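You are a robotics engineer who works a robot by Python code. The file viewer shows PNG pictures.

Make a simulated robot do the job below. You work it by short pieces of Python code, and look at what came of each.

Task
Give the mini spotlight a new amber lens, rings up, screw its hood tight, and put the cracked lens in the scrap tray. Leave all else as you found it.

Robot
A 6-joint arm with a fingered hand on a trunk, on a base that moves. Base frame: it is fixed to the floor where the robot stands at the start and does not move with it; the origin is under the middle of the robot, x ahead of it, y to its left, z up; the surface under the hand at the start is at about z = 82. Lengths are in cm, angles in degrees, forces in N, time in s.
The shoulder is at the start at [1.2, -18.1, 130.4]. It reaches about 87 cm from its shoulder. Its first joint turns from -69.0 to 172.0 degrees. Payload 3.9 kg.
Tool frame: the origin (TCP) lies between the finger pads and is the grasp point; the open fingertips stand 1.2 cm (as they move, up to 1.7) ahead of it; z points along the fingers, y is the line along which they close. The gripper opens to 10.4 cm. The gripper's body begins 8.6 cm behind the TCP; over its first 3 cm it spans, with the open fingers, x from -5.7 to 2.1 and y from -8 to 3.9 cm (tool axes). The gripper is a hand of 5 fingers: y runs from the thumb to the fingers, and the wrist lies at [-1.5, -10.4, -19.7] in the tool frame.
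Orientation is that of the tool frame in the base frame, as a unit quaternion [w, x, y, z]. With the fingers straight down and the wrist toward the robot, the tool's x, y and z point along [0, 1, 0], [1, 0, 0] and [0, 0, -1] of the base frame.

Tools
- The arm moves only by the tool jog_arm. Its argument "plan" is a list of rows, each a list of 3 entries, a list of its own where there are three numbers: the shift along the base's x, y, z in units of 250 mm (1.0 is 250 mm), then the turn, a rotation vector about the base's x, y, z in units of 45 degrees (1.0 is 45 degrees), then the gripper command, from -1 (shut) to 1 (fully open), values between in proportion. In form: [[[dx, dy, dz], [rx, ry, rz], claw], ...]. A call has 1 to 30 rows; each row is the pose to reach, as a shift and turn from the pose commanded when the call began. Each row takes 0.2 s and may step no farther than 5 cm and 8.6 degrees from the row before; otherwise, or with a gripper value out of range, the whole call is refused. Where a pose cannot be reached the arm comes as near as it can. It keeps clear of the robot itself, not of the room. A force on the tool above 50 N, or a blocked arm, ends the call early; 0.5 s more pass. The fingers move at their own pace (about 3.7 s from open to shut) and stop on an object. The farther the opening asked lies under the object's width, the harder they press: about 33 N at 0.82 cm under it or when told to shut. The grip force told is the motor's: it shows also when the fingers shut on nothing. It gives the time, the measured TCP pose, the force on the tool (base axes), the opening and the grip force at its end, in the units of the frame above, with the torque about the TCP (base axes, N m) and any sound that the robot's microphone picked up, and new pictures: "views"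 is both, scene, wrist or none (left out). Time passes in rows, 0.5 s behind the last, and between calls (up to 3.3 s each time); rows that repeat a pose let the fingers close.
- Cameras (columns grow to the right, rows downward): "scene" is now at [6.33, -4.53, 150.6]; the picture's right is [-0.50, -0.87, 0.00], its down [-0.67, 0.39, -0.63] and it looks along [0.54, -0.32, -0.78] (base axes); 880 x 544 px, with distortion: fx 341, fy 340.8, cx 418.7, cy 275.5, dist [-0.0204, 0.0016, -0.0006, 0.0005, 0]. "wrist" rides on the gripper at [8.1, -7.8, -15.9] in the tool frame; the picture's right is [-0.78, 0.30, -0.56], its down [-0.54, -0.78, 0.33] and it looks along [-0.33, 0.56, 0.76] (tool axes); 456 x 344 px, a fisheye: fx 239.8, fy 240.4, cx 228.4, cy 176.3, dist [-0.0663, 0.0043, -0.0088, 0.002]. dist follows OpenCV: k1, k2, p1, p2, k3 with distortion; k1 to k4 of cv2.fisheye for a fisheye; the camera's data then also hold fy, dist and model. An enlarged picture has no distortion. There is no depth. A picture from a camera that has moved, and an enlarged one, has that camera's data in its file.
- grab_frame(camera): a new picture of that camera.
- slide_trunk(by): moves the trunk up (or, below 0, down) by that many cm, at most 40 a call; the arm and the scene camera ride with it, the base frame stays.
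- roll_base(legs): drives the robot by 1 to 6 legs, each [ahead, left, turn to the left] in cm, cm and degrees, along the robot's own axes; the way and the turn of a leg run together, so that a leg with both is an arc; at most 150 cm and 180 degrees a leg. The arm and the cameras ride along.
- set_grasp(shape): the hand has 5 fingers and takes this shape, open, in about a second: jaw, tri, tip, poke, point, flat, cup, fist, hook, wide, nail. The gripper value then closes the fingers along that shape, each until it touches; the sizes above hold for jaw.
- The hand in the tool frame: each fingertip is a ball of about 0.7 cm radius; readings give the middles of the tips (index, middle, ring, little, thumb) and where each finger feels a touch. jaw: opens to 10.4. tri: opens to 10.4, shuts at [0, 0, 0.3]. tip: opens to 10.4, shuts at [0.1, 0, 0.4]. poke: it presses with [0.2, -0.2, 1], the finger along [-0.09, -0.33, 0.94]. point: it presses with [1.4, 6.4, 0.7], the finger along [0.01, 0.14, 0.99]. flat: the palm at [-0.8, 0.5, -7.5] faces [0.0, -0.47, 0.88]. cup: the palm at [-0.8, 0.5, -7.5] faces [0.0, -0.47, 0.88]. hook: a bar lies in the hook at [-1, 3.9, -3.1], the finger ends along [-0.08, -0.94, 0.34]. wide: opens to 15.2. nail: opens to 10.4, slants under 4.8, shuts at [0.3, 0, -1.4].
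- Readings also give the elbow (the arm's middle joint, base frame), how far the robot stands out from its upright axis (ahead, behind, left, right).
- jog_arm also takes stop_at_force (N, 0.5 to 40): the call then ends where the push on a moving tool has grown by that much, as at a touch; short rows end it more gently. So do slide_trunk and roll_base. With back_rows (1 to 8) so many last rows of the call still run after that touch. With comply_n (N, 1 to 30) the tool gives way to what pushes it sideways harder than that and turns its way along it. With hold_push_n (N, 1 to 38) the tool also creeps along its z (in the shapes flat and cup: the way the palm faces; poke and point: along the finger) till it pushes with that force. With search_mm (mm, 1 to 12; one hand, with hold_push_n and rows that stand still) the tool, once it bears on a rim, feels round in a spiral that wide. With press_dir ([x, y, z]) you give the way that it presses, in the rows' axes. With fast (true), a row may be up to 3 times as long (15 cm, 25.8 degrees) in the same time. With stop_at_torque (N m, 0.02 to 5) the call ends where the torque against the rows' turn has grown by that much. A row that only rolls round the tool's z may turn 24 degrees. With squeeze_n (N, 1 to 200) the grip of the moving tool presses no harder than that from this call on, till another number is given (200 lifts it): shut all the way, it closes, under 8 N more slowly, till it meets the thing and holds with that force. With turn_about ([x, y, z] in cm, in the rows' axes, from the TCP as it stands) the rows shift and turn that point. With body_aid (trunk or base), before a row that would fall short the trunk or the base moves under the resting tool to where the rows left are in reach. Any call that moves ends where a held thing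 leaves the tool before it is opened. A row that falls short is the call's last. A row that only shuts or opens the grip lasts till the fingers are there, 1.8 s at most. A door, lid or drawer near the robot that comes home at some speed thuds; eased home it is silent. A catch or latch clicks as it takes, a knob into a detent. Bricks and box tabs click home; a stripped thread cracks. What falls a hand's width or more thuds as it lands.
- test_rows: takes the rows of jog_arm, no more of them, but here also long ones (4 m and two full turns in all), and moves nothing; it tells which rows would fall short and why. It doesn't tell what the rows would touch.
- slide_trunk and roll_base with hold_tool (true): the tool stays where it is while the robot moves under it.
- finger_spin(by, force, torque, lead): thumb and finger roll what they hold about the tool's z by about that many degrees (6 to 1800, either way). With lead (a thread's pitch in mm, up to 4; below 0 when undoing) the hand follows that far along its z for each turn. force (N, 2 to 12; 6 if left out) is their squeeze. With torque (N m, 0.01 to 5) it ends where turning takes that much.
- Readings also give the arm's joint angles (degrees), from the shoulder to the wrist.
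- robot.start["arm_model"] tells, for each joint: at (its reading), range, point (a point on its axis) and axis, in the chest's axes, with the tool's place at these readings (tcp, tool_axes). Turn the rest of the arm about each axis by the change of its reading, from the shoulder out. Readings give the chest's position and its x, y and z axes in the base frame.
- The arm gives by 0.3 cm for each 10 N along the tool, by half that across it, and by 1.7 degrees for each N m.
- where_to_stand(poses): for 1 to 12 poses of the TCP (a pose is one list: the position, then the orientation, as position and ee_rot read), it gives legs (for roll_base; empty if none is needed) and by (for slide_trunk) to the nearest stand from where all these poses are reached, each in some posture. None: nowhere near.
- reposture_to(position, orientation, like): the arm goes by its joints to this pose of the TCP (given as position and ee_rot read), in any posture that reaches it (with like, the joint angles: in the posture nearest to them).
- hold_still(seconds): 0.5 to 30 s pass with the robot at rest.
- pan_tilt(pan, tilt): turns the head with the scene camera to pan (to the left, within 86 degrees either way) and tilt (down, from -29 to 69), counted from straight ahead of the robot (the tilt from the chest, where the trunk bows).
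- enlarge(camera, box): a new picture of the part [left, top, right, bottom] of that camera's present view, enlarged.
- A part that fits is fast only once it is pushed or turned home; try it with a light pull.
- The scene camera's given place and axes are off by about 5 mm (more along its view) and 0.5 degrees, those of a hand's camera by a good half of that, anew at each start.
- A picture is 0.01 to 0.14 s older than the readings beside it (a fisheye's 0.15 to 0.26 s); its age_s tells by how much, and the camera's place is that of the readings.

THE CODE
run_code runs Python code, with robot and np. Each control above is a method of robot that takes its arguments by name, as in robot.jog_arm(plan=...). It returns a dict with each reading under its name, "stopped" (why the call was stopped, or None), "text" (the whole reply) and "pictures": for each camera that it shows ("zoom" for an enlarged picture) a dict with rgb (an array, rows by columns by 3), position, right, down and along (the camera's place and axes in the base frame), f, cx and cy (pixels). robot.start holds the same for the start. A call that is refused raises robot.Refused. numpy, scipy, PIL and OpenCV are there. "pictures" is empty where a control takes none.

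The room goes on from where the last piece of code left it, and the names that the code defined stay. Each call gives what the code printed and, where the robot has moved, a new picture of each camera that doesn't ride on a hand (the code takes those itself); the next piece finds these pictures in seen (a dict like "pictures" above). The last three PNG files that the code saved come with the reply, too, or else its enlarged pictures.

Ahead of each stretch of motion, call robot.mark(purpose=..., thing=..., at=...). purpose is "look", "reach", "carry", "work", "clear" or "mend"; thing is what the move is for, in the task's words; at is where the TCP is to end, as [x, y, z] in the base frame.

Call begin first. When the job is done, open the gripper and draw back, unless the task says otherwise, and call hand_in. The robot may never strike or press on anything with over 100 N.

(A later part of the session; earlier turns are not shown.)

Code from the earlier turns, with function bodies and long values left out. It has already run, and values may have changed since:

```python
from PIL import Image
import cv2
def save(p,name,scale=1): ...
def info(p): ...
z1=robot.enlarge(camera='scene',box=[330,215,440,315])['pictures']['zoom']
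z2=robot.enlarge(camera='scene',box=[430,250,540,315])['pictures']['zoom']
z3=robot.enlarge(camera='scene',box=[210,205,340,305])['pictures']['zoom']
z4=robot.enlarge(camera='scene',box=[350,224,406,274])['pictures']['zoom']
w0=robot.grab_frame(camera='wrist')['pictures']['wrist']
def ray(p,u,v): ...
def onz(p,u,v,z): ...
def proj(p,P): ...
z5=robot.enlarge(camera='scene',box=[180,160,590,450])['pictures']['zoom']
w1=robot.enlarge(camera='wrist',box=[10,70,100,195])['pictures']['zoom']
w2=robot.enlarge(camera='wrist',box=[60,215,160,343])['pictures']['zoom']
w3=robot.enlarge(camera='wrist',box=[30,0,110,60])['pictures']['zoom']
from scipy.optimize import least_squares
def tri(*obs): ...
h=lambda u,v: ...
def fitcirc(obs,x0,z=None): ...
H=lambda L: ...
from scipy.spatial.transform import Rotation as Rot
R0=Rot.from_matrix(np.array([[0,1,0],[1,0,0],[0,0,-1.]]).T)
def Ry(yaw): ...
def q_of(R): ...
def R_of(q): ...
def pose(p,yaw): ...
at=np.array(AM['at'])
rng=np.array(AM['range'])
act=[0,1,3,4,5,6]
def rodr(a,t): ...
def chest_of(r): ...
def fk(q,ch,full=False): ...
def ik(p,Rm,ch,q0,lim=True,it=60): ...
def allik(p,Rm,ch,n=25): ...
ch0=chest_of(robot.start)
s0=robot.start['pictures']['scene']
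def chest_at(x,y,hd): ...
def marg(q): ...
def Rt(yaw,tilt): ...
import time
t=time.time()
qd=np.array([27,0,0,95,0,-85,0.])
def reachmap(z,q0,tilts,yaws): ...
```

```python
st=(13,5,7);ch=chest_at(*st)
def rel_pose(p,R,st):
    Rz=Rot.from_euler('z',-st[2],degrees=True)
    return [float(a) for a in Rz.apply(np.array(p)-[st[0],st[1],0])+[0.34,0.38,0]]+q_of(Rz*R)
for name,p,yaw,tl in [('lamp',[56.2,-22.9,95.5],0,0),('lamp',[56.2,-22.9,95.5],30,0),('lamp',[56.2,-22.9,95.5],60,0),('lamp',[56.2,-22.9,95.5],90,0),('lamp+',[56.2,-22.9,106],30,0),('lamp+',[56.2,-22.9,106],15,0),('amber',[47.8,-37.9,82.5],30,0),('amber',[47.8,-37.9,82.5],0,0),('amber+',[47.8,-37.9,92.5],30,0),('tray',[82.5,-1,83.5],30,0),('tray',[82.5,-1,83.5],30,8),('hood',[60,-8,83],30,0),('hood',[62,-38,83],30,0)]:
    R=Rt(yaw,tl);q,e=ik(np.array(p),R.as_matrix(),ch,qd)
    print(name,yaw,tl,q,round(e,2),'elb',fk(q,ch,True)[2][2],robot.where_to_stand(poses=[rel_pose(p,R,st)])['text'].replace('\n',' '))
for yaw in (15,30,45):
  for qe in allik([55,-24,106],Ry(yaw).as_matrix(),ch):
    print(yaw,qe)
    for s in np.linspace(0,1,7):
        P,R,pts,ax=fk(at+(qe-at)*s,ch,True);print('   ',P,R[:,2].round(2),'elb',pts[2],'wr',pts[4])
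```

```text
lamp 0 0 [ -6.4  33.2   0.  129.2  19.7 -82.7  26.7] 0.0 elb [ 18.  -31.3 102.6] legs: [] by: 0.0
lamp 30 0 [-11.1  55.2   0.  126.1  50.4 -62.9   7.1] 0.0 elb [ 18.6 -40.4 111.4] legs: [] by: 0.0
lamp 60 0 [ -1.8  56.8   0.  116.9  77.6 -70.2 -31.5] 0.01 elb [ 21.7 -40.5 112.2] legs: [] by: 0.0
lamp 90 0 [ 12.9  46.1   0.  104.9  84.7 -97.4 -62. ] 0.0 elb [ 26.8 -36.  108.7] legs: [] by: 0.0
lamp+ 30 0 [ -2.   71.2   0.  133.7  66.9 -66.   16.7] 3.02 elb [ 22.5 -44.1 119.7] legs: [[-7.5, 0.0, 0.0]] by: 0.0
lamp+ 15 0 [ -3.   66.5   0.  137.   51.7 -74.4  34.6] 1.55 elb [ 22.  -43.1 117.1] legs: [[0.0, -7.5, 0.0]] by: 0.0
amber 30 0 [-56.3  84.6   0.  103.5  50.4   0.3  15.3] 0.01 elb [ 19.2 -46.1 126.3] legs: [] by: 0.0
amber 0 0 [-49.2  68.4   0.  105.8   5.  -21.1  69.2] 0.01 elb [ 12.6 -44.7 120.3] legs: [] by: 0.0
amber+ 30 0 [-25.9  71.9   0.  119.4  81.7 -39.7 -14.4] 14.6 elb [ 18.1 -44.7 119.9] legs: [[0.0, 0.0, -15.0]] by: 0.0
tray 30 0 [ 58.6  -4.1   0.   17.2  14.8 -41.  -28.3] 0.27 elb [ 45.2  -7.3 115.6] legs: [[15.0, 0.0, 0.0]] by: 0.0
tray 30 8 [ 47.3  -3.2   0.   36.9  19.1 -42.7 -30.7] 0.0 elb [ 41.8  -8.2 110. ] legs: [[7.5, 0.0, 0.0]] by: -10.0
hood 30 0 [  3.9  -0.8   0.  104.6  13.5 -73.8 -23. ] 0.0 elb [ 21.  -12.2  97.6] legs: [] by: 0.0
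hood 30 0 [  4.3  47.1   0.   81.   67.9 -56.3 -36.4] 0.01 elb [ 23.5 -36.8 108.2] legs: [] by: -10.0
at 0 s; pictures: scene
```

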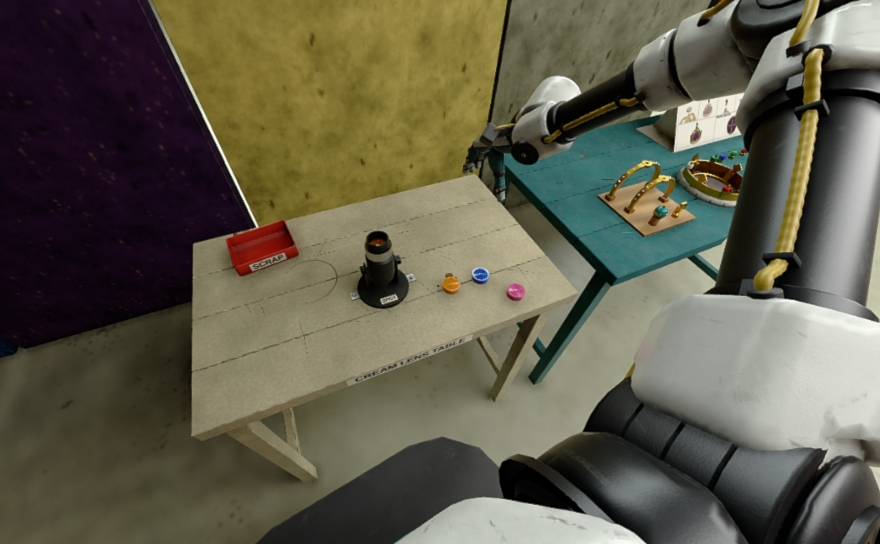

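```python
for yaw in (0,):
  for qe in allik([56.2,-22.9,106],Ry(yaw).as_matrix(),ch0):
    print(yaw,qe)
    for s in np.linspace(0,1,11):
        P,R,pts,ax=fk(at+(qe-at)*s,ch0,True);print('   ',P,R[:,2],'elb',pts[2],'wr',pts[4])
np.set_printoptions(precision=3)
wf=robot.enlarge(camera='wrist',box=[170,130,320,310])['pictures']['zoom']
def tips_world(r): 
    return R_of(r['ee_rot']).apply(np.array(r['fingertips']))+np.array(r['position'])
def overlay(p,name,scale=2,pts=None,circs=(),balls=None):
    im=cv2.resize(p['rgb'],None,fx=scale,fy=scale,interpolation=cv2.INTER_CUBIC).copy()
    S=lambda uv:(uv+.5)*scale-.5
    if pts is not None:
        for uv in S(proj(p,pts)): cv2.drawMarker(im,(int(round(uv[0])),int(round(uv[1]))),(255,0,0),cv2.MARKER_CROSS,10,1)
    if balls is not None:
        for B in balls:
            d=B-p['position'];d/=np.linalg.norm(d);a=np.cross(d,[0,1,0.1]);a/=np.linalg.norm(a);b=np.cross(d,a)
            t=np.linspace(0,2*np.pi,24)[:,None]
            for uv in S(proj(p,np.vstack([B+0.7*(np.cos(t)*a+np.sin(t)*b),B]))): cv2.circle(im,(int(round(uv[0])),int(round(uv[1]))),1,(255,0,0),-1)
    for c in circs:
        t=np.linspace(0,2*np.pi,60)
        for uv in S(proj(p,np.c_[c[0]+c[3]*np.cos(t),c[1]+c[3]*np.sin(t),c[2]+0*t])): cv2.circle(im,(int(round(uv[0])),int(round(uv[1]))),1,(0,255,0),-1)
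    Image.fromarray(im).save(name)
overlay(wf,'wf.png',balls=tips_world(robot.start))
sf=robot.enlarge(camera='scene',box=[450,135,530,210])['pictures']['zoom']
overlay(sf,'sf.png',1,balls=tips_world(robot.start))
```

```text
0 [  36.4    0.2    0.   101.5    0.2 -100.4    0. ]
    [ 53.  -47.  106.9] [-0. -0. -1.] elb [ 16.9 -43.9 144.5] wr [ 42.6 -48.5 126.6]
    [ 49.9 -51.9 107. ] [ 0. -0. -1.] elb [ 11.5 -47.9 141.2] wr [ 39.3 -52.3 126.6]
    [ 47.3 -55.1 105.6] [ 0.  -0.1 -1. ] elb [  7.1 -50.3 136.1] wr [ 36.5 -54.7 125.2]
    [ 45.6 -56.5 103.4] [ 0.  -0.1 -1. ] elb [  4.1 -51.2 129.8] wr [ 34.7 -55.4 122.8]
    [ 45.2 -56.  100.7] [ 0.  -0.1 -1. ] elb [  3.  -50.4 122.9] wr [ 34.1 -54.6 120.1]
    [ 46.  -53.7  98.3] [ 0.  -0.1 -1. ] elb [  3.7 -48.  116.2] wr [ 34.9 -52.2 117.7]
    [ 47.9 -49.9  96.8] [ 0.  -0.1 -1. ] elb [  6.2 -44.1 110.4] wr [ 36.8 -48.4 116.1]
    [ 50.5 -44.6  96.6] [ 0.  -0.1 -1. ] elb [ 10.  -38.9 106. ] wr [ 39.4 -43.4 116. ]
    [ 53.2 -38.1  98. ] [ 0.  -0.1 -1. ] elb [ 14.5 -32.6 103.7] wr [ 42.2 -37.6 117.5]
    [ 55.3 -30.7 101.2] [ 0. -0. -1.] elb [ 19.1 -25.6 103.5] wr [ 44.5 -31.1 120.8]
    [ 56.2 -22.9 106. ] [-0. -0. -1.] elb [ 23.  -18.2 105.4] wr [ 45.8 -24.4 125.7]
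at 0 s; pictures: wf.png, sf.png
```

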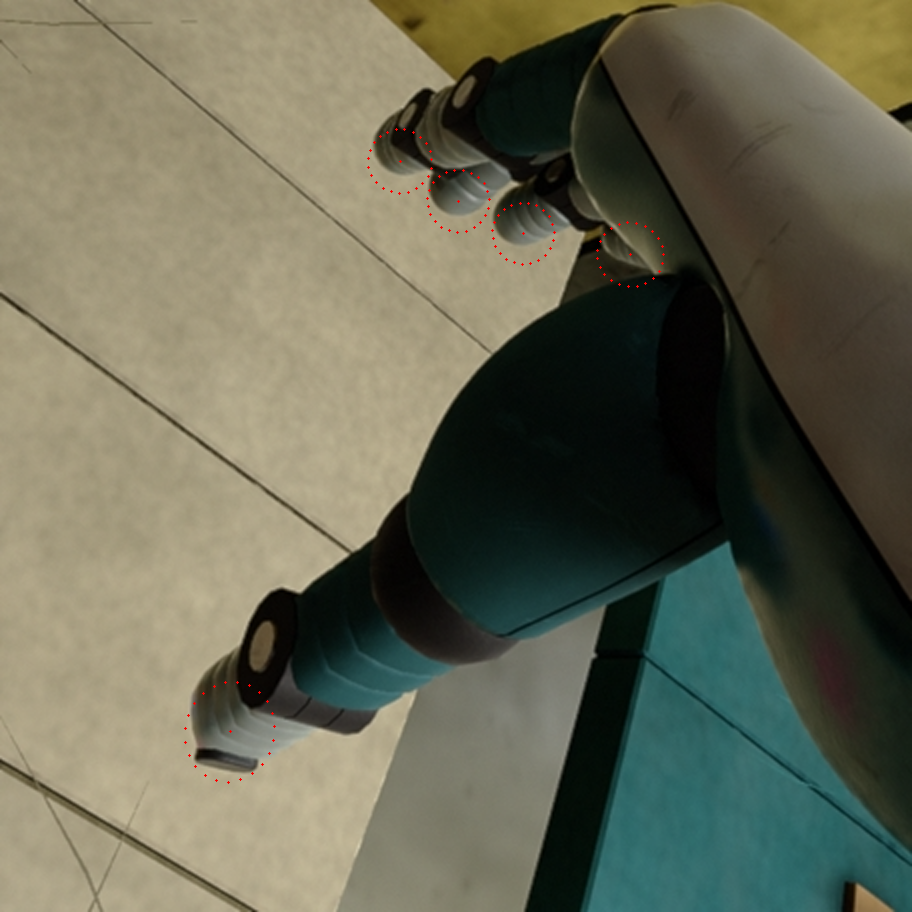

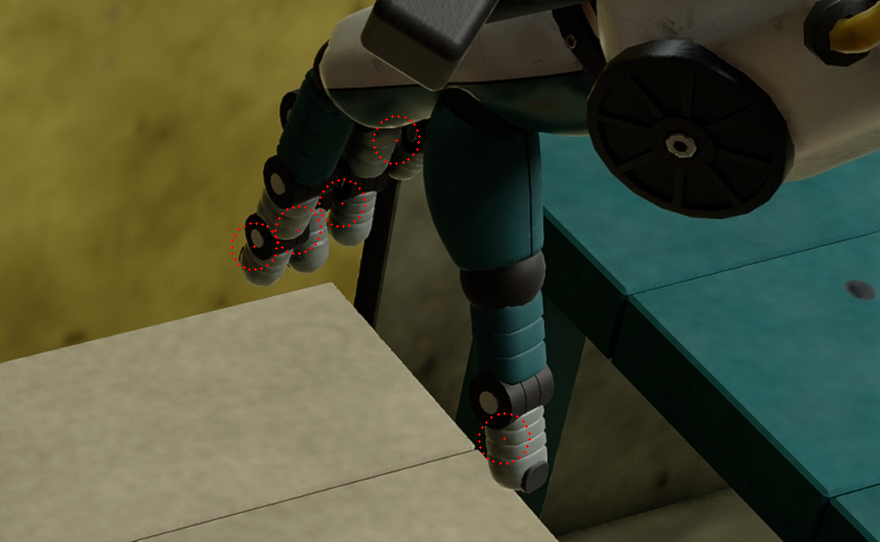

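```python
def corr(p,c):
    M=np.array([p['right'],p['down'],p['along']],float).T
    M2=M@Rot.from_rotvec(np.radians(c[3:6])).as_matrix()
    o=dict(p);o['position']=np.array(p['position'])+M@c[:3];o['right'],o['down'],o['along']=M2.T;return o
for p in (s0,z1,z2,z3,z4,z5,sf):p['cam']='s'
for p in (w0,w1,w2,w3,wf):p['cam']='w'
tw=tips_world(robot.start)
known=[(wf,h(402,144),tw[0]),(wf,h(459,185),tw[1]),(wf,h(524,215),tw[2]),(wf,h(234,722),tw[4]),
(sf,(263,263),tw[0]),(sf,(307,250),tw[1]),(sf,(350,224),tw[2]),(sf,(513,463),tw[4])]
match=[([(z2,(151.5,214)),(w2,h(621,70))],True),([(z2,(64,298)),(w2,h(494,56))],True),([(z1,(581,336)),(w1,h(776,755))],False),([(z4,(436,231)),(w1,h(483,400))],False),
([(z3,(498,374)),(w1,h(409,121))],True),([(z3,(605,529)),(w1,h(153,258))],True)]
for a,b in [((415,456),(445,667)),((500,429),(554,735)),((510,455),(510,765)),((424,483),(394,696))]: match.append(([(z1,a),(w1,h(*b))],False))
for a,b in [((176,186),(549,504)),((489,83),(814,715)),((552,220),(684,769)),((222,335),(334,517))]: match.append(([(z3,a),(w3,h(*b))],False))
circ={'hoodtop':([(z4,[(308,165),(436,70),(557,150),(430,246),(345,98),(520,96),(340,218),(530,208)]),(w1,H([(286,320),(400,257),(599,375),(490,431),(330,268),(520,289),(340,393),(570,415)]))],[56,-23,99,2.5]),
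'ringtop':([(z4,[(294,235),(588,220),(440,331),(330,298),(545,293),(561,159),(305,190)]),(w1,H([(293,375),(636,425),(510,494),(380,461),(600,475),(320,421)]))],[56,-23,97,2.9]),
'amber':([(z2,[(100,280),(170,226),(242,283),(172,338),(120,241),(222,243),(120,320),(224,322)]),(w2,H([(448,142),(533,70),(592,120),(505,193),(475,91),(563,172),(575,83),(465,178)]))],[47,-37,83,2.2])}
CAL={'s':np.zeros(6),'w':np.zeros(6)}
def bundle(verbose=True):
    names=list(circ)
    def res(x,out=False):
        c={'s':x[:6],'w':x[6:12]};zt=x[12];cache={}
        def C_(p):
            if id(p) not in cache: cache[id(p)]=corr(p,c[p['cam']])
            return cache[id(p)]
        r=list(x[:3]/0.5)+list(x[3:6]/0.5)+list(x[6:9]/0.28)+list(x[9:12]/0.28)
        for p,uv,P in known:
            pc=C_(p);d=ray(pc,*uv);e=P-pc['position'];r+=list((e-d*(e@d))/0.1)
        for obs,tab in match:
            P,_=tri(*[(C_(p),*uv) for p,uv in obs])
            if out: print(P,_,tab)
            for p,uv in obs:
                pc=C_(p);d=ray(pc,*uv);e=P-pc['position'];r+=list((e-d*(e@d))/0.07)
            if tab:r.append((P[2]-zt)/0.12)
        for i,n in enumerate(names):
            cx=x[13+4*i:17+4*i]
            for p,pts in circ[n][0]:
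                for uv in pts:
                    P=onz(C_(p),*uv,cx[2]);r.append((np.hypot(P[0]-cx[0],P[1]-cx[1])-cx[3])/0.08)
        return np.array(r)
    x0=np.r_[CAL['s'],CAL['w'],82,np.concatenate([circ[n][1] for n in names])]
    s=least_squares(res,x0,loss='soft_l1');x=s.x
    sd=np.sqrt(np.diag(np.linalg.inv(s.jac.T@s.jac)))
    CAL['s']=x[:6];CAL['w']=x[6:12]
    print('cal',CAL,'table',x[12],sd[12],'cost',s.cost,len(s.fun))
    for i,n in enumerate(names):print(n,x[13+4*i:17+4*i],sd[13+4*i:17+4*i])
    if verbose:res(x,True)
C=lambda p:corr(p,CAL[p['cam']])
bundle()
```

```text
cal {'s': array([-0.041, -0.087,  0.349,  0.407, -0.065, -0.338]), 'w': array([ 0.051,  0.29 ,  0.121, -0.126, -0.196,  0.332])} table 81.97530540457241 0.39604216176925894 cost 15.479574032953273 169
hoodtop [ 56.344 -23.122  99.009   2.456] [0.229 0.163 0.236 0.033]
ringtop [ 56.386 -23.122  97.133   2.943] [0.234 0.164 0.25  0.039]
amber [ 47.748 -37.83   83.501   2.21 ] [0.182 0.147 0.36  0.029]
[ 51.215 -39.497  82.117] [0.005, 0.005] True
[ 49.811 -35.294  81.926] [0.006, 0.006] True
[ 55.322 -30.532  82.497] [0.008, 0.008] False
[ 56.418 -23.027  96.876] [0.013, 0.013] False
[72.729 -2.703 81.926] [0.044, 0.044] True
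[61.307 -4.356 81.975] [0.028, 0.028] True
[ 52.765 -20.612  82.712] [0.001, 0.001] False
[ 52.208 -24.592  82.761] [0.029, 0.029] False
[ 50.679 -24.348  82.73 ] [0.016, 0.016] False
[ 51.205 -20.346  82.697] [0.046, 0.046] False
[88.733  7.682 85.919] [0.063, 0.063] False
[88.595 -7.932 86.137] [0.063, 0.063] False
[77.888 -7.846 85.576] [0.131, 0.131] False
[77.493  7.633 85.961] [0.01, 0.01] False
at 0 s; pictures: none, as the robot has not moved
```

```python
def show(r): print(r['text']);return r
robot.mark(purpose='reach',thing='hood of the spotlight',at=[56.4,-23.1,96.3])
r=show(robot.set_grasp(shape='tip'))
r=show(robot.reposture_to(position=[56.4,-23.1,106],orientation=q_of(Ry(0)),like=[36,0,0,101,0,-100,0]))
def W(box=None):
    p=robot.grab_frame(camera='wrist')['pictures']['wrist'] if box is None else robot.enlarge(camera='wrist',box=[int(b) for b in box])['pictures']['zoom']
    p['cam']='w';return p
def S(box=None):
    p=robot.grab_frame(camera='scene')['pictures']['scene'] if box is None else robot.enlarge(camera='scene',box=[int(b) for b in box])['pictures']['zoom']
    p['cam']='s';return p
def around(F,P,rad):
    f=F();u,v=proj(C(f),P)[0];hh,ww=f['rgb'].shape[:2];k=f['f']*rad/np.linalg.norm(np.array(P)-f['position'])
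    return F([max(0,u-k),max(0,v-k),min(ww-1,u+k),min(hh-1,v+k)])
wa=W();save(wa,'wa.png',2)
wb=around(W,[56.4,-23.1,97],4.5);overlay(C(wb),'wb.png',circs=[[56.34,-23.12,99.01,2.456],[56.386,-23.12,97.13,2.943]])
```

```text
clock: 0.9
position: [53.08, -47.44, 106.63]
ee_rot: [-0.002, 0.708, 0.707, 0.001]
ft_force: [0.7, 0.0, 0.4]
ft_torque: [0.0, -0.01, 0.01]
finger_gap: 10.32
grasp_force: 0.0
shape: tip
fingertips: [[0.02, 5.74, 0.32], [-0.95, -0.37, -4.19], [-2.47, -0.8, -5.0], [-3.59, -0.92, -5.62], [0.06, -5.82, 0.17]]
joint angles: [-39.5, 129.3, 0.0, 96.9, 98.2, -10.2, 31.7]
elbow: [16.82, -43.84, 144.65]
trunk travel left (down, up): [-40.7, 5.1]
robot x, y, heading: [0.34, 0.38, -0.1]
stands out: [59.8, 28.4, 28.4, 53.7]
chest position: [-2.68, -0.51, 130.4]
chest axes: [[1.0, 0.0, -0.0087], [0.0, 1.0, 0.0039], [0.0087, -0.0039, 1.0]]
head pan, tilt: [-30.1, 50.5]
clock: 7.3
position: [56.3, -23.08, 105.93]
ee_rot: [0.001, 0.708, 0.706, -0.002]
ft_force: [0.4, -0.1, 0.8]
ft_torque: [0.0, -0.01, -0.04]
finger_gap: 10.41
grasp_force: 0.1
shape: tip
fingertips: [[-0.04, 5.8, 0.18], [-0.88, -0.36, -4.69], [-2.59, -0.68, -5.52], [-3.72, -0.89, -6.21], [0.07, -6.03, 0.22]]
joint angles: [36.7, -0.2, 0.0, 101.5, -0.5, -100.6, -0.2]
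elbow: [23.22, -18.16, 105.52]
trunk travel left (down, up): [-40.7, 5.1]
robot x, y, heading: [0.34, 0.38, -0.1]
stands out: [63.1, 28.4, 28.4, 29.3]
chest position: [-2.6, -0.24, 130.49]
chest axes: [[1.0, 0.0, -0.009], [0.0, 1.0, 0.002], [0.009, -0.002, 1.0]]
head pan, tilt: [-30.1, 50.5]
at 7 s; pictures: scene, wa.png, wb.png
```

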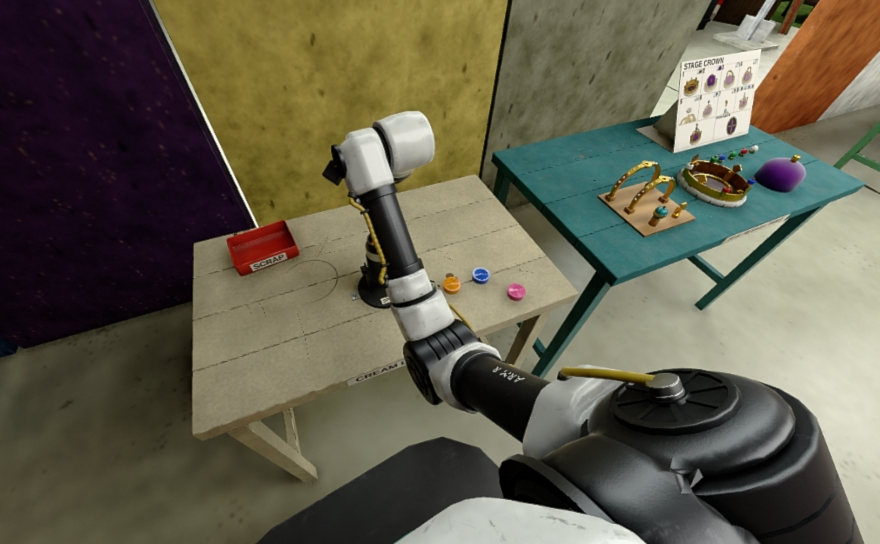

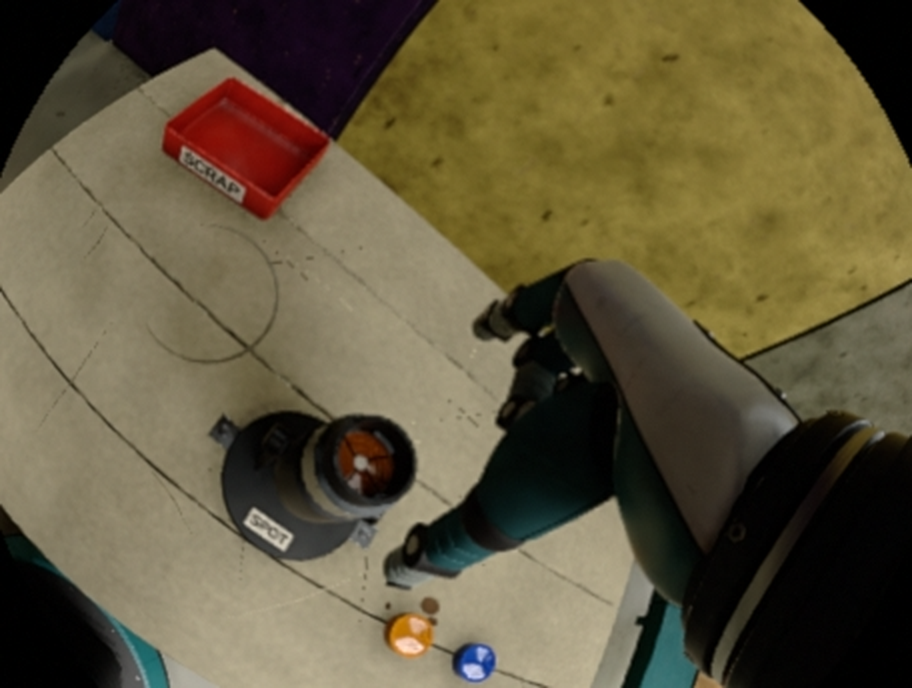

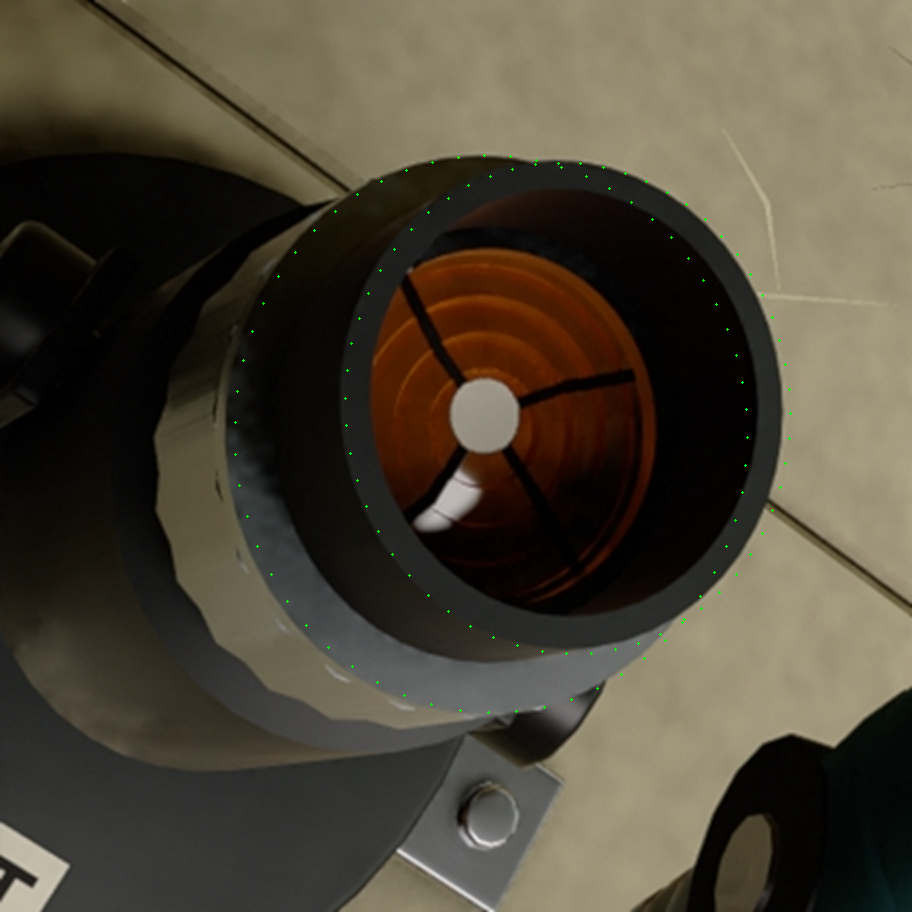

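```python
r_pre=r
wc=W([225,135,305,225]);overlay(C(wc),'wc.png',balls=tips_world(r)[:2])
wd=W([180,255,260,343]);overlay(C(wd),'wd.png',circs=[[47.748,-37.83,83.5,2.21]],balls=tips_world(r)[4:])
we=W([60,20,200,200]);save(we,'we.png',2)
```

```text
at 7 s; pictures: wc.png, wd.png, we.png
```

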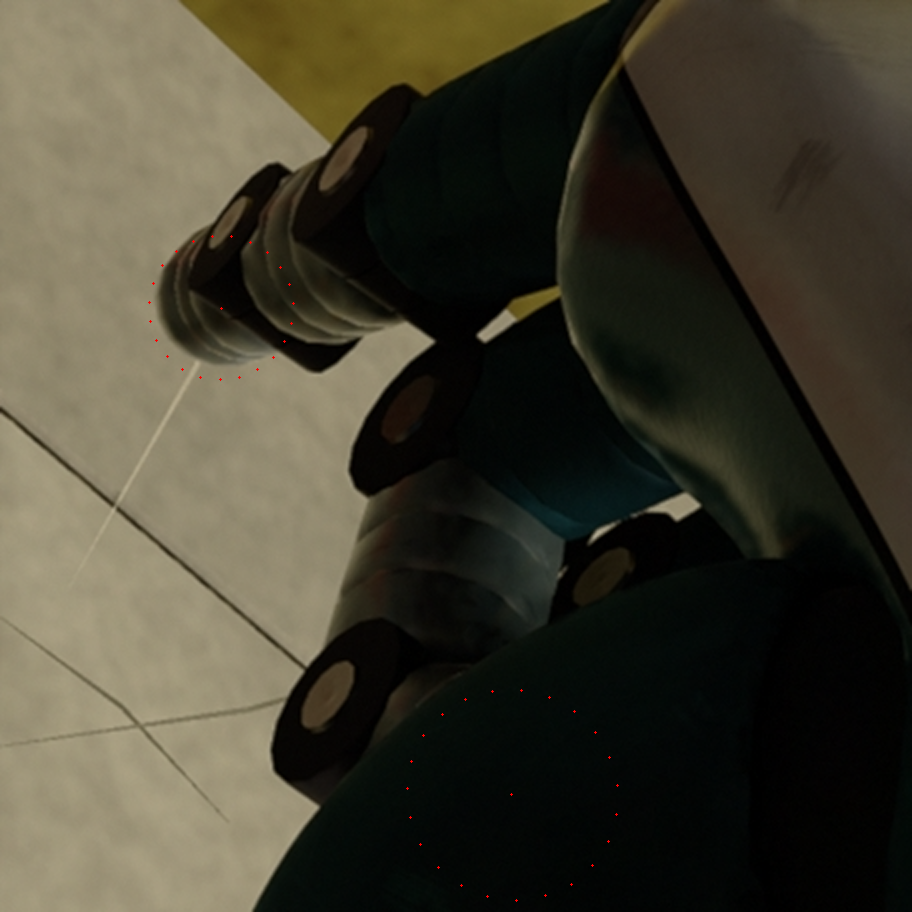

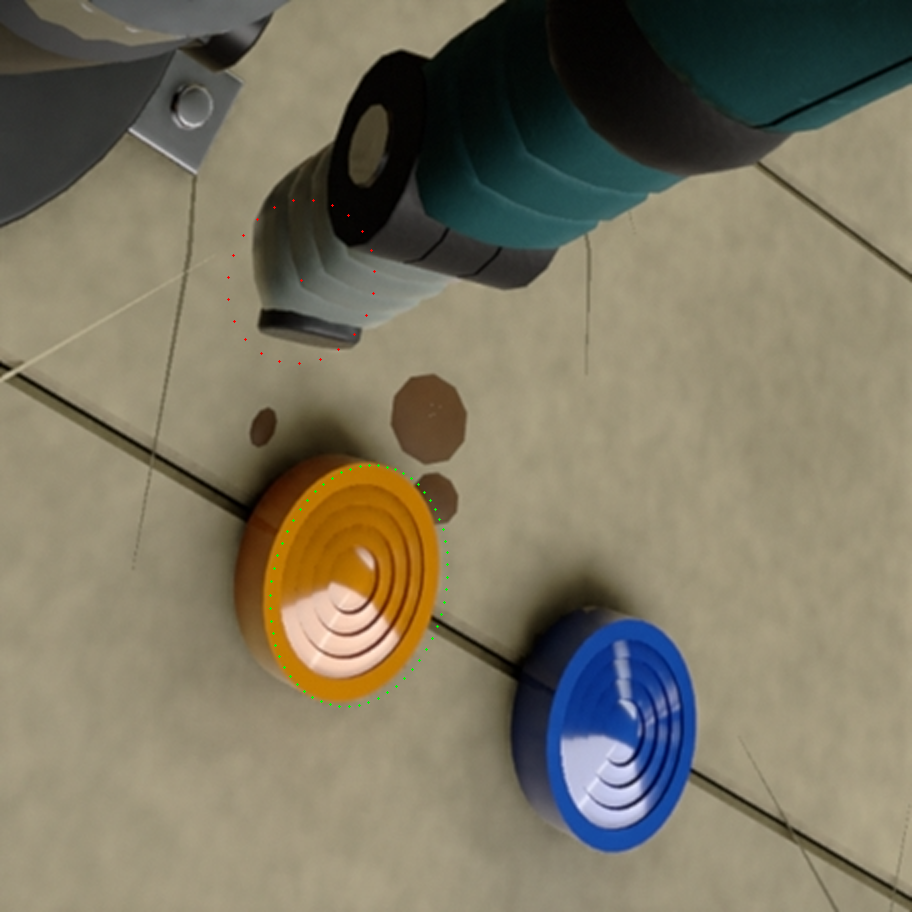

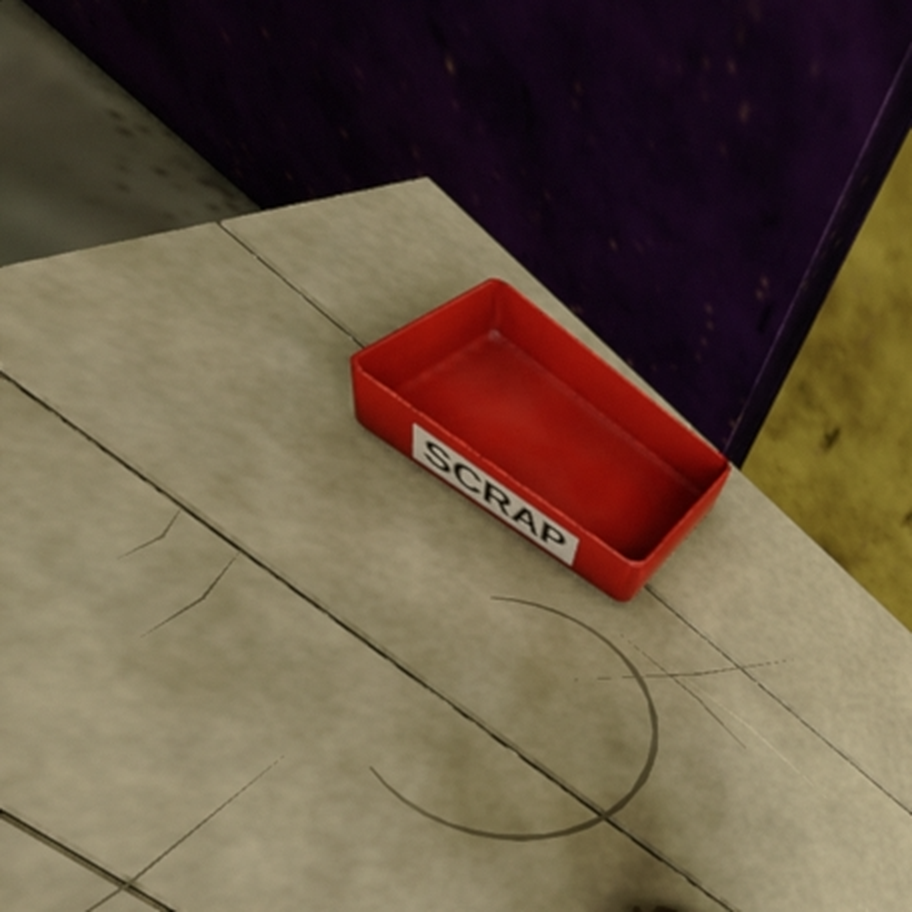

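```python
match[0][0].append((wd,h(429,418)));match[1][0].append((wd,h(263.5,427)))
match[2][0].append((wd,h(194,105)));match[3][0].append((wb,h(484.5,415.5)))
match[4][0].append((we,h(492,597)));match[5][0].append((we,h(370,767)))
circ['hoodtop'][0].append((wb,H([(341,400),(560,161),(781,410),(565,647),(400,227),(720,236),(720,575),(410,578)])))
circ['ringtop'][0].append((wb,H([(226,430),(480,155),(370,182),(262,290),(262,575),(350,668),(470,712),(600,690)])))
circ['amber'][0].append((wd,H([(264,600),(365,462),(439,570),(338,704),(297,494),(418,491),(408,660),(284,672)])))
tw=tips_world(r_pre)
known+= [(wc,h(227,297),tw[0])]
bundle(False)
def to_tool(r,P): return R_of(r['ee_rot']).inv().apply(np.array(P)-np.array(r['position']))
def ontoolx(p,r,uv,x):
    pc=C(p);o=to_tool(r,pc['position']);d=R_of(r['ee_rot']).inv().apply(ray(pc,*uv));return o+d*(x-o[0])/d[0]
for x in (-0.3,-0.1,0.1):
    print('mid PIP',ontoolx(wc,r_pre,h(408,408),x),'DIP',ontoolx(wc,r_pre,h(327,696),x))
print('idx DIP',ontoolx(wc,r_pre,h(231,222),0.9),'PIP',ontoolx(wc,r_pre,h(345,161),1.3))
```

```text
cal {'s': array([-0.126, -0.139,  0.183,  0.299, -0.001, -0.367]), 'w': array([-0.016,  0.275,  0.072, -0.16 , -0.009,  0.233])} table 81.69316351787248 0.16784133774717497 cost 19.459786973763908 214
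hoodtop [ 56.373 -23.091  98.899   2.459] [0.128 0.097 0.146 0.019]
ringtop [ 56.377 -23.099  97.049   2.955] [0.129 0.098 0.152 0.022]
amber [ 47.755 -37.881  83.273   2.219] [0.147 0.111 0.16  0.018]
mid PIP [-0.3    3.301 -3.101] DIP [-0.3    0.55  -3.073]
mid PIP [-0.1    3.032 -3.407] DIP [-0.1    0.347 -3.38 ]
mid PIP [ 0.1    2.762 -3.713] DIP [ 0.1    0.143 -3.687]
idx DIP [ 0.9    5.401 -1.345] PIP [ 1.3    4.455 -3.737]
at 7 s; pictures: none, as the robot has not moved
```

```python
from scipy.interpolate import CubicSpline, PchipInterpolator
G=lambda gap: float(np.clip(2*gap/10.4-1,-1,1))
last=r_pre
def brief(r):
    global last
    last=r
    skip=('elbow','trunk travel','stands out','chest','head pan','shape','ee_rot')
    print('\n'.join(l for l in r['text'].split('\n') if not l.startswith(skip)))
    print('rot vs down (rotvec deg)',np.degrees((R_of(r['ee_rot'])*R0.inv()).as_rotvec()).round(1));print()
    return r
def rows_path(pts,R1=None,g0=None,g1=None,step=3.0,n=None,rnd=2.5,gspan=(0,1),rspan=(0,1)):
    p0=np.array(last['position'],float);P=np.vstack([p0]+[np.array(p,float) for p in pts])
    D=[P[0]]
    for i in range(1,len(P)-1):
        a,b,c=P[i-1],P[i],P[i+1];la,lc=np.linalg.norm(a-b),np.linalg.norm(c-b);k=min(rnd,la/2,lc/2)
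        A=b+(a-b)/la*k;Cc=b+(c-b)/lc*k
        for t in np.linspace(0,1,12):D.append((1-t)**2*A+2*t*(1-t)*b+t*t*Cc)
    D.append(P[-1]);D=np.array(D);s=np.r_[0,np.cumsum(np.linalg.norm(np.diff(D,axis=0),axis=1)+1e-9)]
    rv=np.zeros(3) if R1 is None else np.degrees((R1*R_of(last['ee_rot']).inv()).as_rotvec())
    if n is None:n=int(min(30,max(2,np.ceil(1.5*s[-1]/step),np.ceil(1.5*np.linalg.norm(rv)/7.5/(rspan[1]-rspan[0])))))
    rows=[];sp=lambda u,a:float(np.clip((u-a[0])/(a[1]-a[0]),0,1))
    for k in range(1,n+1):
        t=k/n;u=t*t*(3-2*t)
        p=np.array([np.interp(u*s[-1],s,D[:,j]) for j in range(3)])
        g=g1 if g0 is None else g0+(g1-g0)*sp(t,gspan)
        rows.append([[float(a) for a in (p-p0)/25],[float(a) for a in rv*sp(u,rspan)/45],float(g)])
    return rows
def go(pts,R1=None,g0=None,g1=None,step=3.0,n=None,rnd=2.5,gspan=(0,1),rspan=(0,1),**kw):
    rows=rows_path(pts,R1,g0,g1,step,n,rnd,gspan,rspan)
    t=robot.test_rows(plan=rows)['text']
    if 'would fall short' in t and 'would fall short: no' not in t:
        print(t);raise RuntimeError('short')
    return brief(robot.jog_arm(plan=rows,**kw))
def grip(g,n=1,**kw): return brief(robot.jog_arm(plan=[[[0,0,0],[0,0,0],g]]*n,**kw))
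LAMP=np.array([56.38,-23.09])
robot.mark(purpose='reach',thing='hood of the spotlight',at=[56.38,-23.09,97.1])
r=go([[56.33,-23.08,97.08]],Ry(0),1,G(7.4),step=1.8)
wg=around(W,[*LAMP,97],6);overlay(C(wg),'wg.png',circs=[[*LAMP,98.9,2.456],[*LAMP,97.05,2.95]],balls=tips_world(r)[[0,4]])
print(tips_world(r))
```

```text
clock: 9.4
position: [56.46, -23.0, 97.15]
ft_force: [-1.5, 0.3, 0.2]
ft_torque: [0.02, 0.05, -0.03]
finger_gap: 6.29
grasp_force: 0.2
fingertips: [[-0.09, 3.52, 0.44], [-0.9, -0.5, -4.97], [-2.53, -0.64, -5.74], [-3.57, -0.86, -6.27], [0.0, -3.97, 0.33]]
joint angles: [27.8, 0.2, 0.0, 97.0, 0.3, -87.2, 0.2]
joints allow a turn about the tool's z of: [110.0, -100.0]
robot x, y, heading: [0.34, 0.38, -0.1]
rot vs down (rotvec deg) [ 0.2 -0.1 -0.1]

[[ 59.98  -23.093  96.715]
 [ 55.952 -23.92  102.115]
 [ 55.808 -25.553 102.878]
 [ 55.586 -26.595 103.404]
 [ 52.49  -22.993  96.814]]
at 9 s; pictures: scene, wg.png
```

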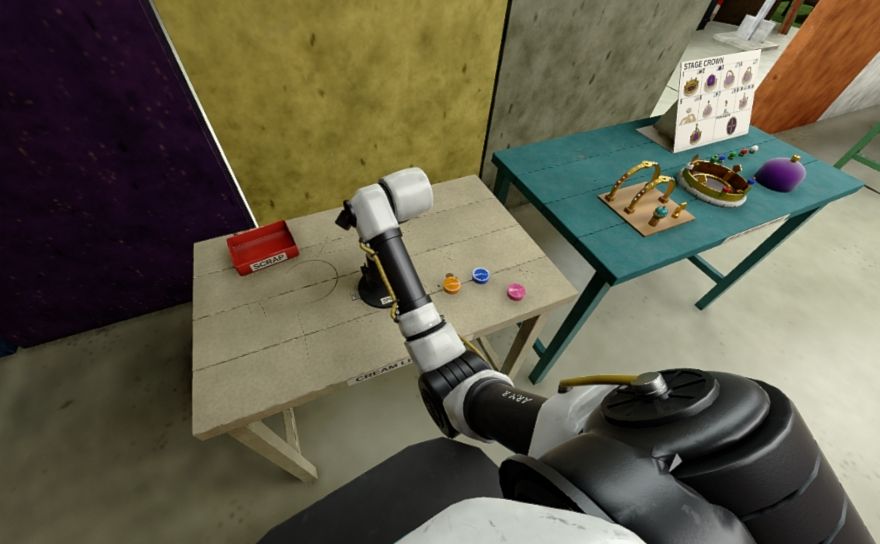

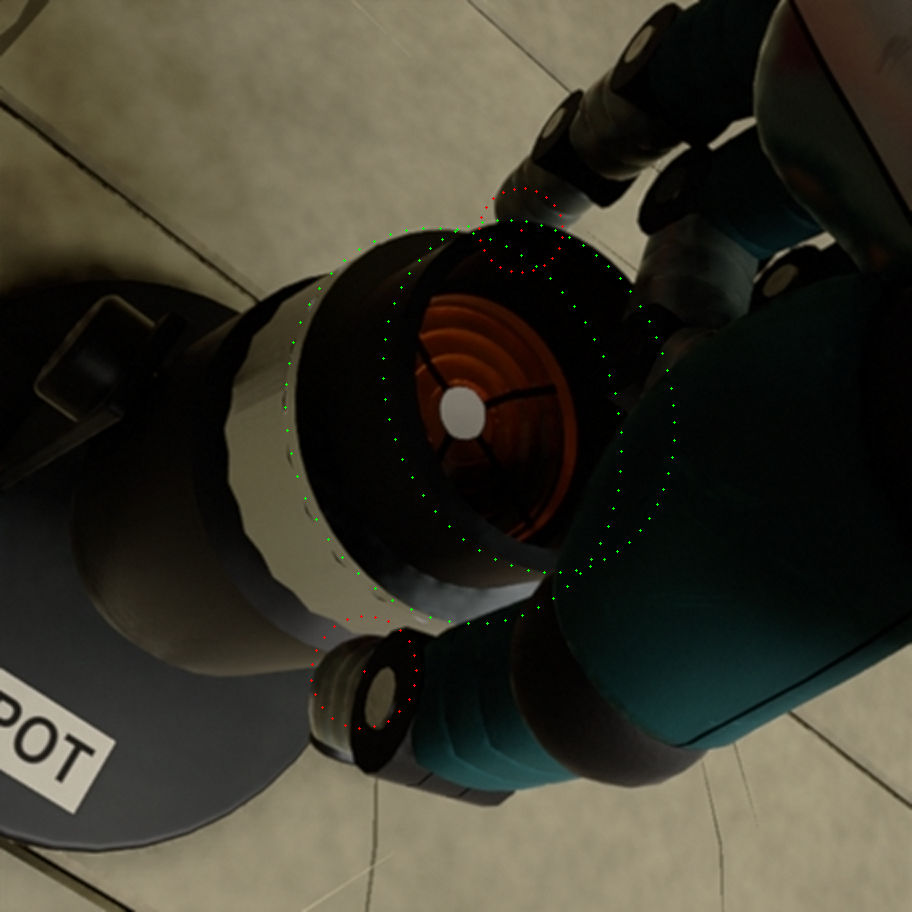

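```python
rr=robot.grab_frame(camera='wrist');print(rr['text']);print(info(rr['pictures']['wrist']))
def bright(p,g=0.55):
    o=dict(p);o['rgb']=(255*(p['rgb']/255.)**g).astype(np.uint8);return o
wg=around(W,[*LAMP,97],6);overlay(bright(C(wg)),'wg.png',circs=[[*LAMP,98.9,2.456],[*LAMP,97.05,2.95]])
print(info(wg))
```

```text
taken
{'position': array([ 48.63, -15.05, 113.17]), 'right': array([ 0.293, -0.78 ,  0.553]), 'down': array([-0.777, -0.531, -0.337]), 'along': array([ 0.557, -0.331, -0.762]), 'f': 239.8, 'cx': 228.4, 'cy': 176.3, 'fy': 240.4, 'dist': array([-0.066,  0.004, -0.009,  0.002]), 'model': 'fisheye', 'age_s': 0.217, 'rgb': (344, 456, 3)}
{'position': array([ 48.63, -15.05, 113.17]), 'right': array([ 0.293, -0.78 ,  0.553]), 'down': array([-0.777, -0.531, -0.337]), 'along': array([ 0.557, -0.331, -0.762]), 'f': 643.5, 'cx': 244.3, 'cy': 94.9, 'age_s': 0.217, 'rgb': (456, 456, 3), 'cam': 'w'}
at 9 s; pictures: wg.png
```

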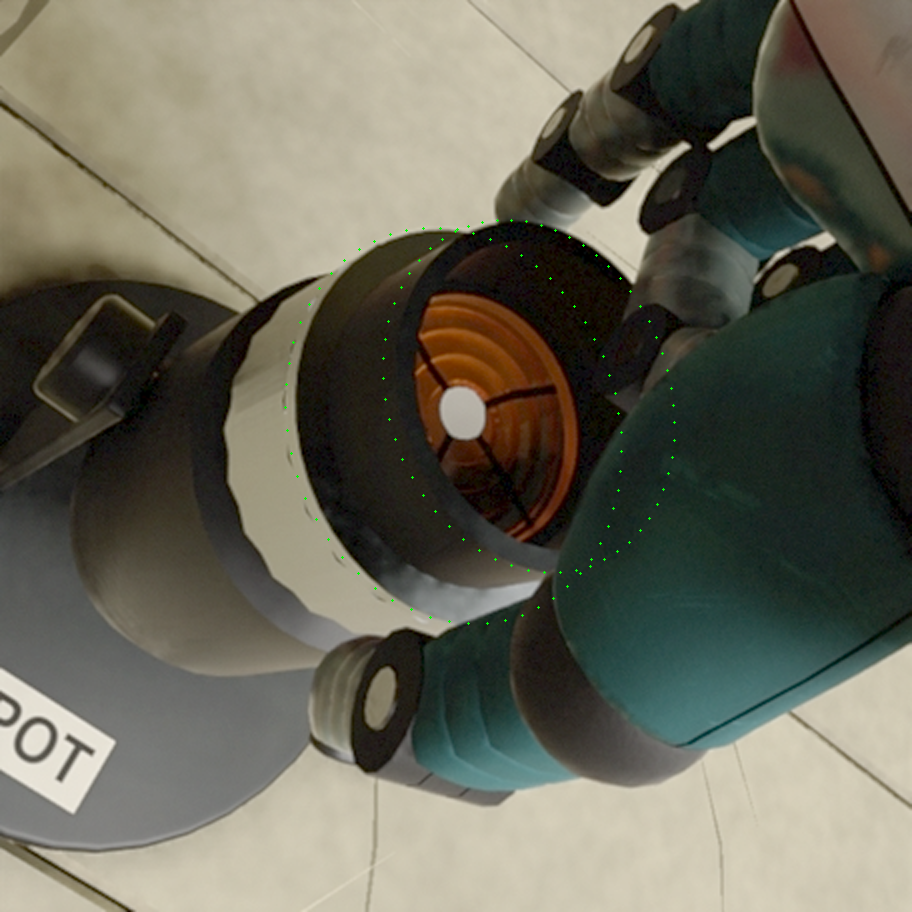

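```python
match[3][0].append((wg,h(462.5,413)))
circ['hoodtop'][0].append((wg,H([(393,365),(515,221),(432,261),(600,250),(420,478),(480,549),(545,573)])))
circ['ringtop'][0].append((wg,H([(296,410),(440,232),(360,255),(312,320),(320,515),(375,585),(440,620)])))
bundle(False)
print(tri(*[(C(p),*uv) for p,uv in match[3][0]]))
print('ring bot',fitcirc([(C(z4),[(312,345),(440,410),(594,318),(360,394),(545,381)]),(C(w1),H([(343,460),(520,543),(650,480),(420,524),(610,525)])),(C(wg),H([(226,430),(232,380),(243,530),(272,577),(310,612),(268,320)])),(C(wb),H([(155,440),(178,580),(218,640),(270,690),(335,720),(208,305)]))],[55,-22,95,2.5]))
```

```text
cal {'s': array([-0.055, -0.159,  0.336,  0.323, -0.036, -0.358]), 'w': array([-0.093,  0.304,  0.104, -0.083,  0.194,  0.24 ])} table 81.63402722226505 0.17099500899372969 cost 24.672952704872905 231
hoodtop [ 56.407 -23.157  98.884   2.454] [0.126 0.097 0.15  0.018]
ringtop [ 56.407 -23.166  97.039   2.949] [0.126 0.097 0.154 0.02 ]
amber [ 47.835 -37.941  83.239   2.218] [0.137 0.113 0.158 0.018]
(array([ 56.478, -23.075,  96.767]), [0.017, 0.039, 0.049, 0.069])
ring bot (array([ 56.371, -23.157,  94.708,   2.968]), np.float64(0.082723408093766))
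at 9 s; pictures: none, as the robot has not moved
```

```python
LAMP=np.array([56.42,-23.14])
cmd=np.array(r_pre['position'])+np.array([56.33,-23.08,97.08])-np.array(r_pre['position'])
d=(np.array([56.48,-23.13,96.75])-np.array(last['position']))/25
r=brief(robot.jog_arm(plan=[[list(d),[0,0,0],G(7.4)],[list(d),[0,0,0],G(7.0)],[list(d),[0,0,0],-1]],squeeze_n=10))
r_hood0=r
wh=around(W,[*LAMP,97],6);overlay(bright(C(wh)),'wh.png',circs=[[*LAMP,98.9,2.456],[*LAMP,97.05,2.95]],balls=tips_world(r)[[0,4]])
print(tips_world(r))
```

```text
clock: 11.1
position: [56.32, -23.09, 96.87]
ft_force: [-3.7, 0.6, 1.7]
mean force: [-1.69, 0.5, 2.01]
ft_torque: [0.03, 0.03, 0.06]
finger_gap: 5.22
grasp_force: 10.2
fingertips: [[-0.07, 3.24, 0.34], [-0.9, -0.31, -5.65], [-2.39, -0.76, -6.34], [-3.63, -0.7, -6.88], [0.0, -3.49, 0.34]]
touch: [[-0.01, 2.86, 0.38], -, -, -, [-0.03, -2.97, 0.29]]
joint angles: [27.5, 0.4, 0.0, 96.8, 0.6, -86.7, 0.2]
joints allow a turn about the tool's z of: [120.0, -120.0]
robot x, y, heading: [0.34, 0.38, -0.1]
rot vs down (rotvec deg) [ 0.2 -0.1  0. ]

[[ 59.56  -23.159  96.534]
 [ 56.002 -24.014 102.516]
 [ 55.551 -25.507 103.199]
 [ 55.61  -26.749 103.734]
 [ 52.83  -23.089  96.525]]
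at 11 s; pictures: scene, wh.png
```

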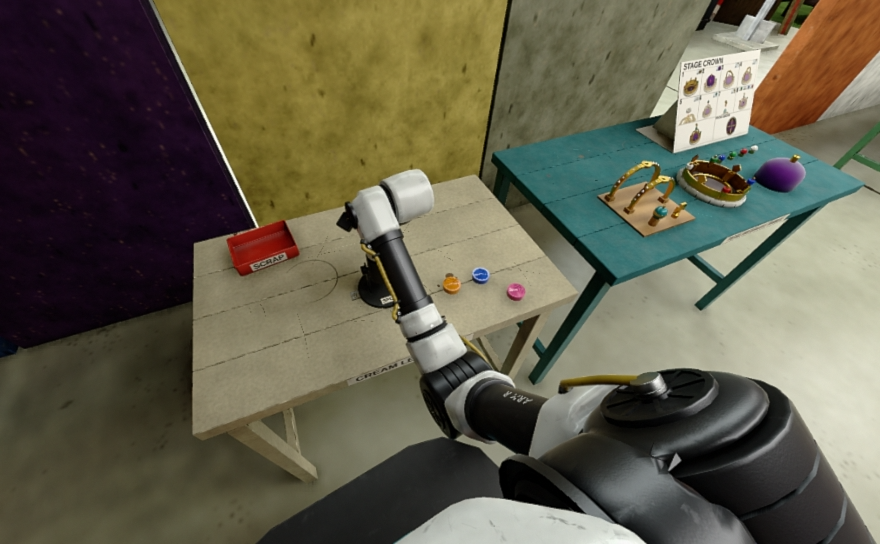

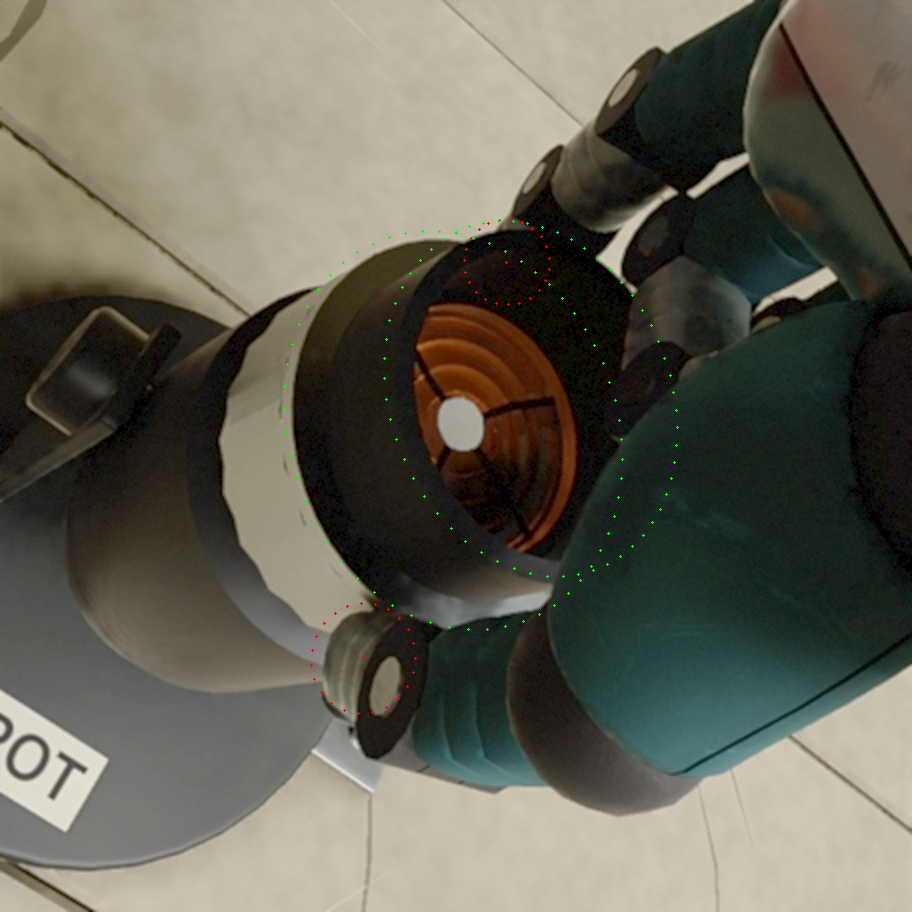

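```python
robot.mark(purpose='work',thing='hood of the spotlight',at=[56.35,-23.1,97.4])
r=brief(robot.finger_spin(by=-720,force=10,torque=1.2,lead=-2))
wi=around(W,[*LAMP,97],6);overlay(bright(C(wi)),'wi.png',circs=[[*LAMP,98.9,2.456],[*LAMP,97.05,2.95]],balls=tips_world(r)[[0,4]])
print(tips_world(r))
```

```text
clock: 77.6
position: [56.1, -23.07, 97.48]
ft_force: [0.1, 0.0, 0.8]
mean force: [0.2, 0.51, -0.24]
ft_torque: [-0.01, 0.01, 0.0]
finger_gap: 6.81
grasp_force: 0.0
fingertips: [[0.07, 4.11, 0.46], [-1.03, -0.28, -4.73], [-2.5, -0.69, -5.68], [-3.68, -0.69, -6.38], [0.09, -4.16, 0.26]]
joint angles: [28.0, 0.2, 0.0, 97.5, 0.4, -88.6, 0.3]
robot x, y, heading: [0.34, 0.38, -0.1]
fingers rolled: -720.0
strokes: 6
rot vs down (rotvec deg) [0.2 0.6 0. ]

[[ 60.205 -22.998  96.98 ]
 [ 55.867 -24.12  102.208]
 [ 55.466 -25.594 103.156]
 [ 55.473 -26.777 103.851]
 [ 51.938 -22.979  97.262]]
at 78 s; pictures: scene, wi.png
```

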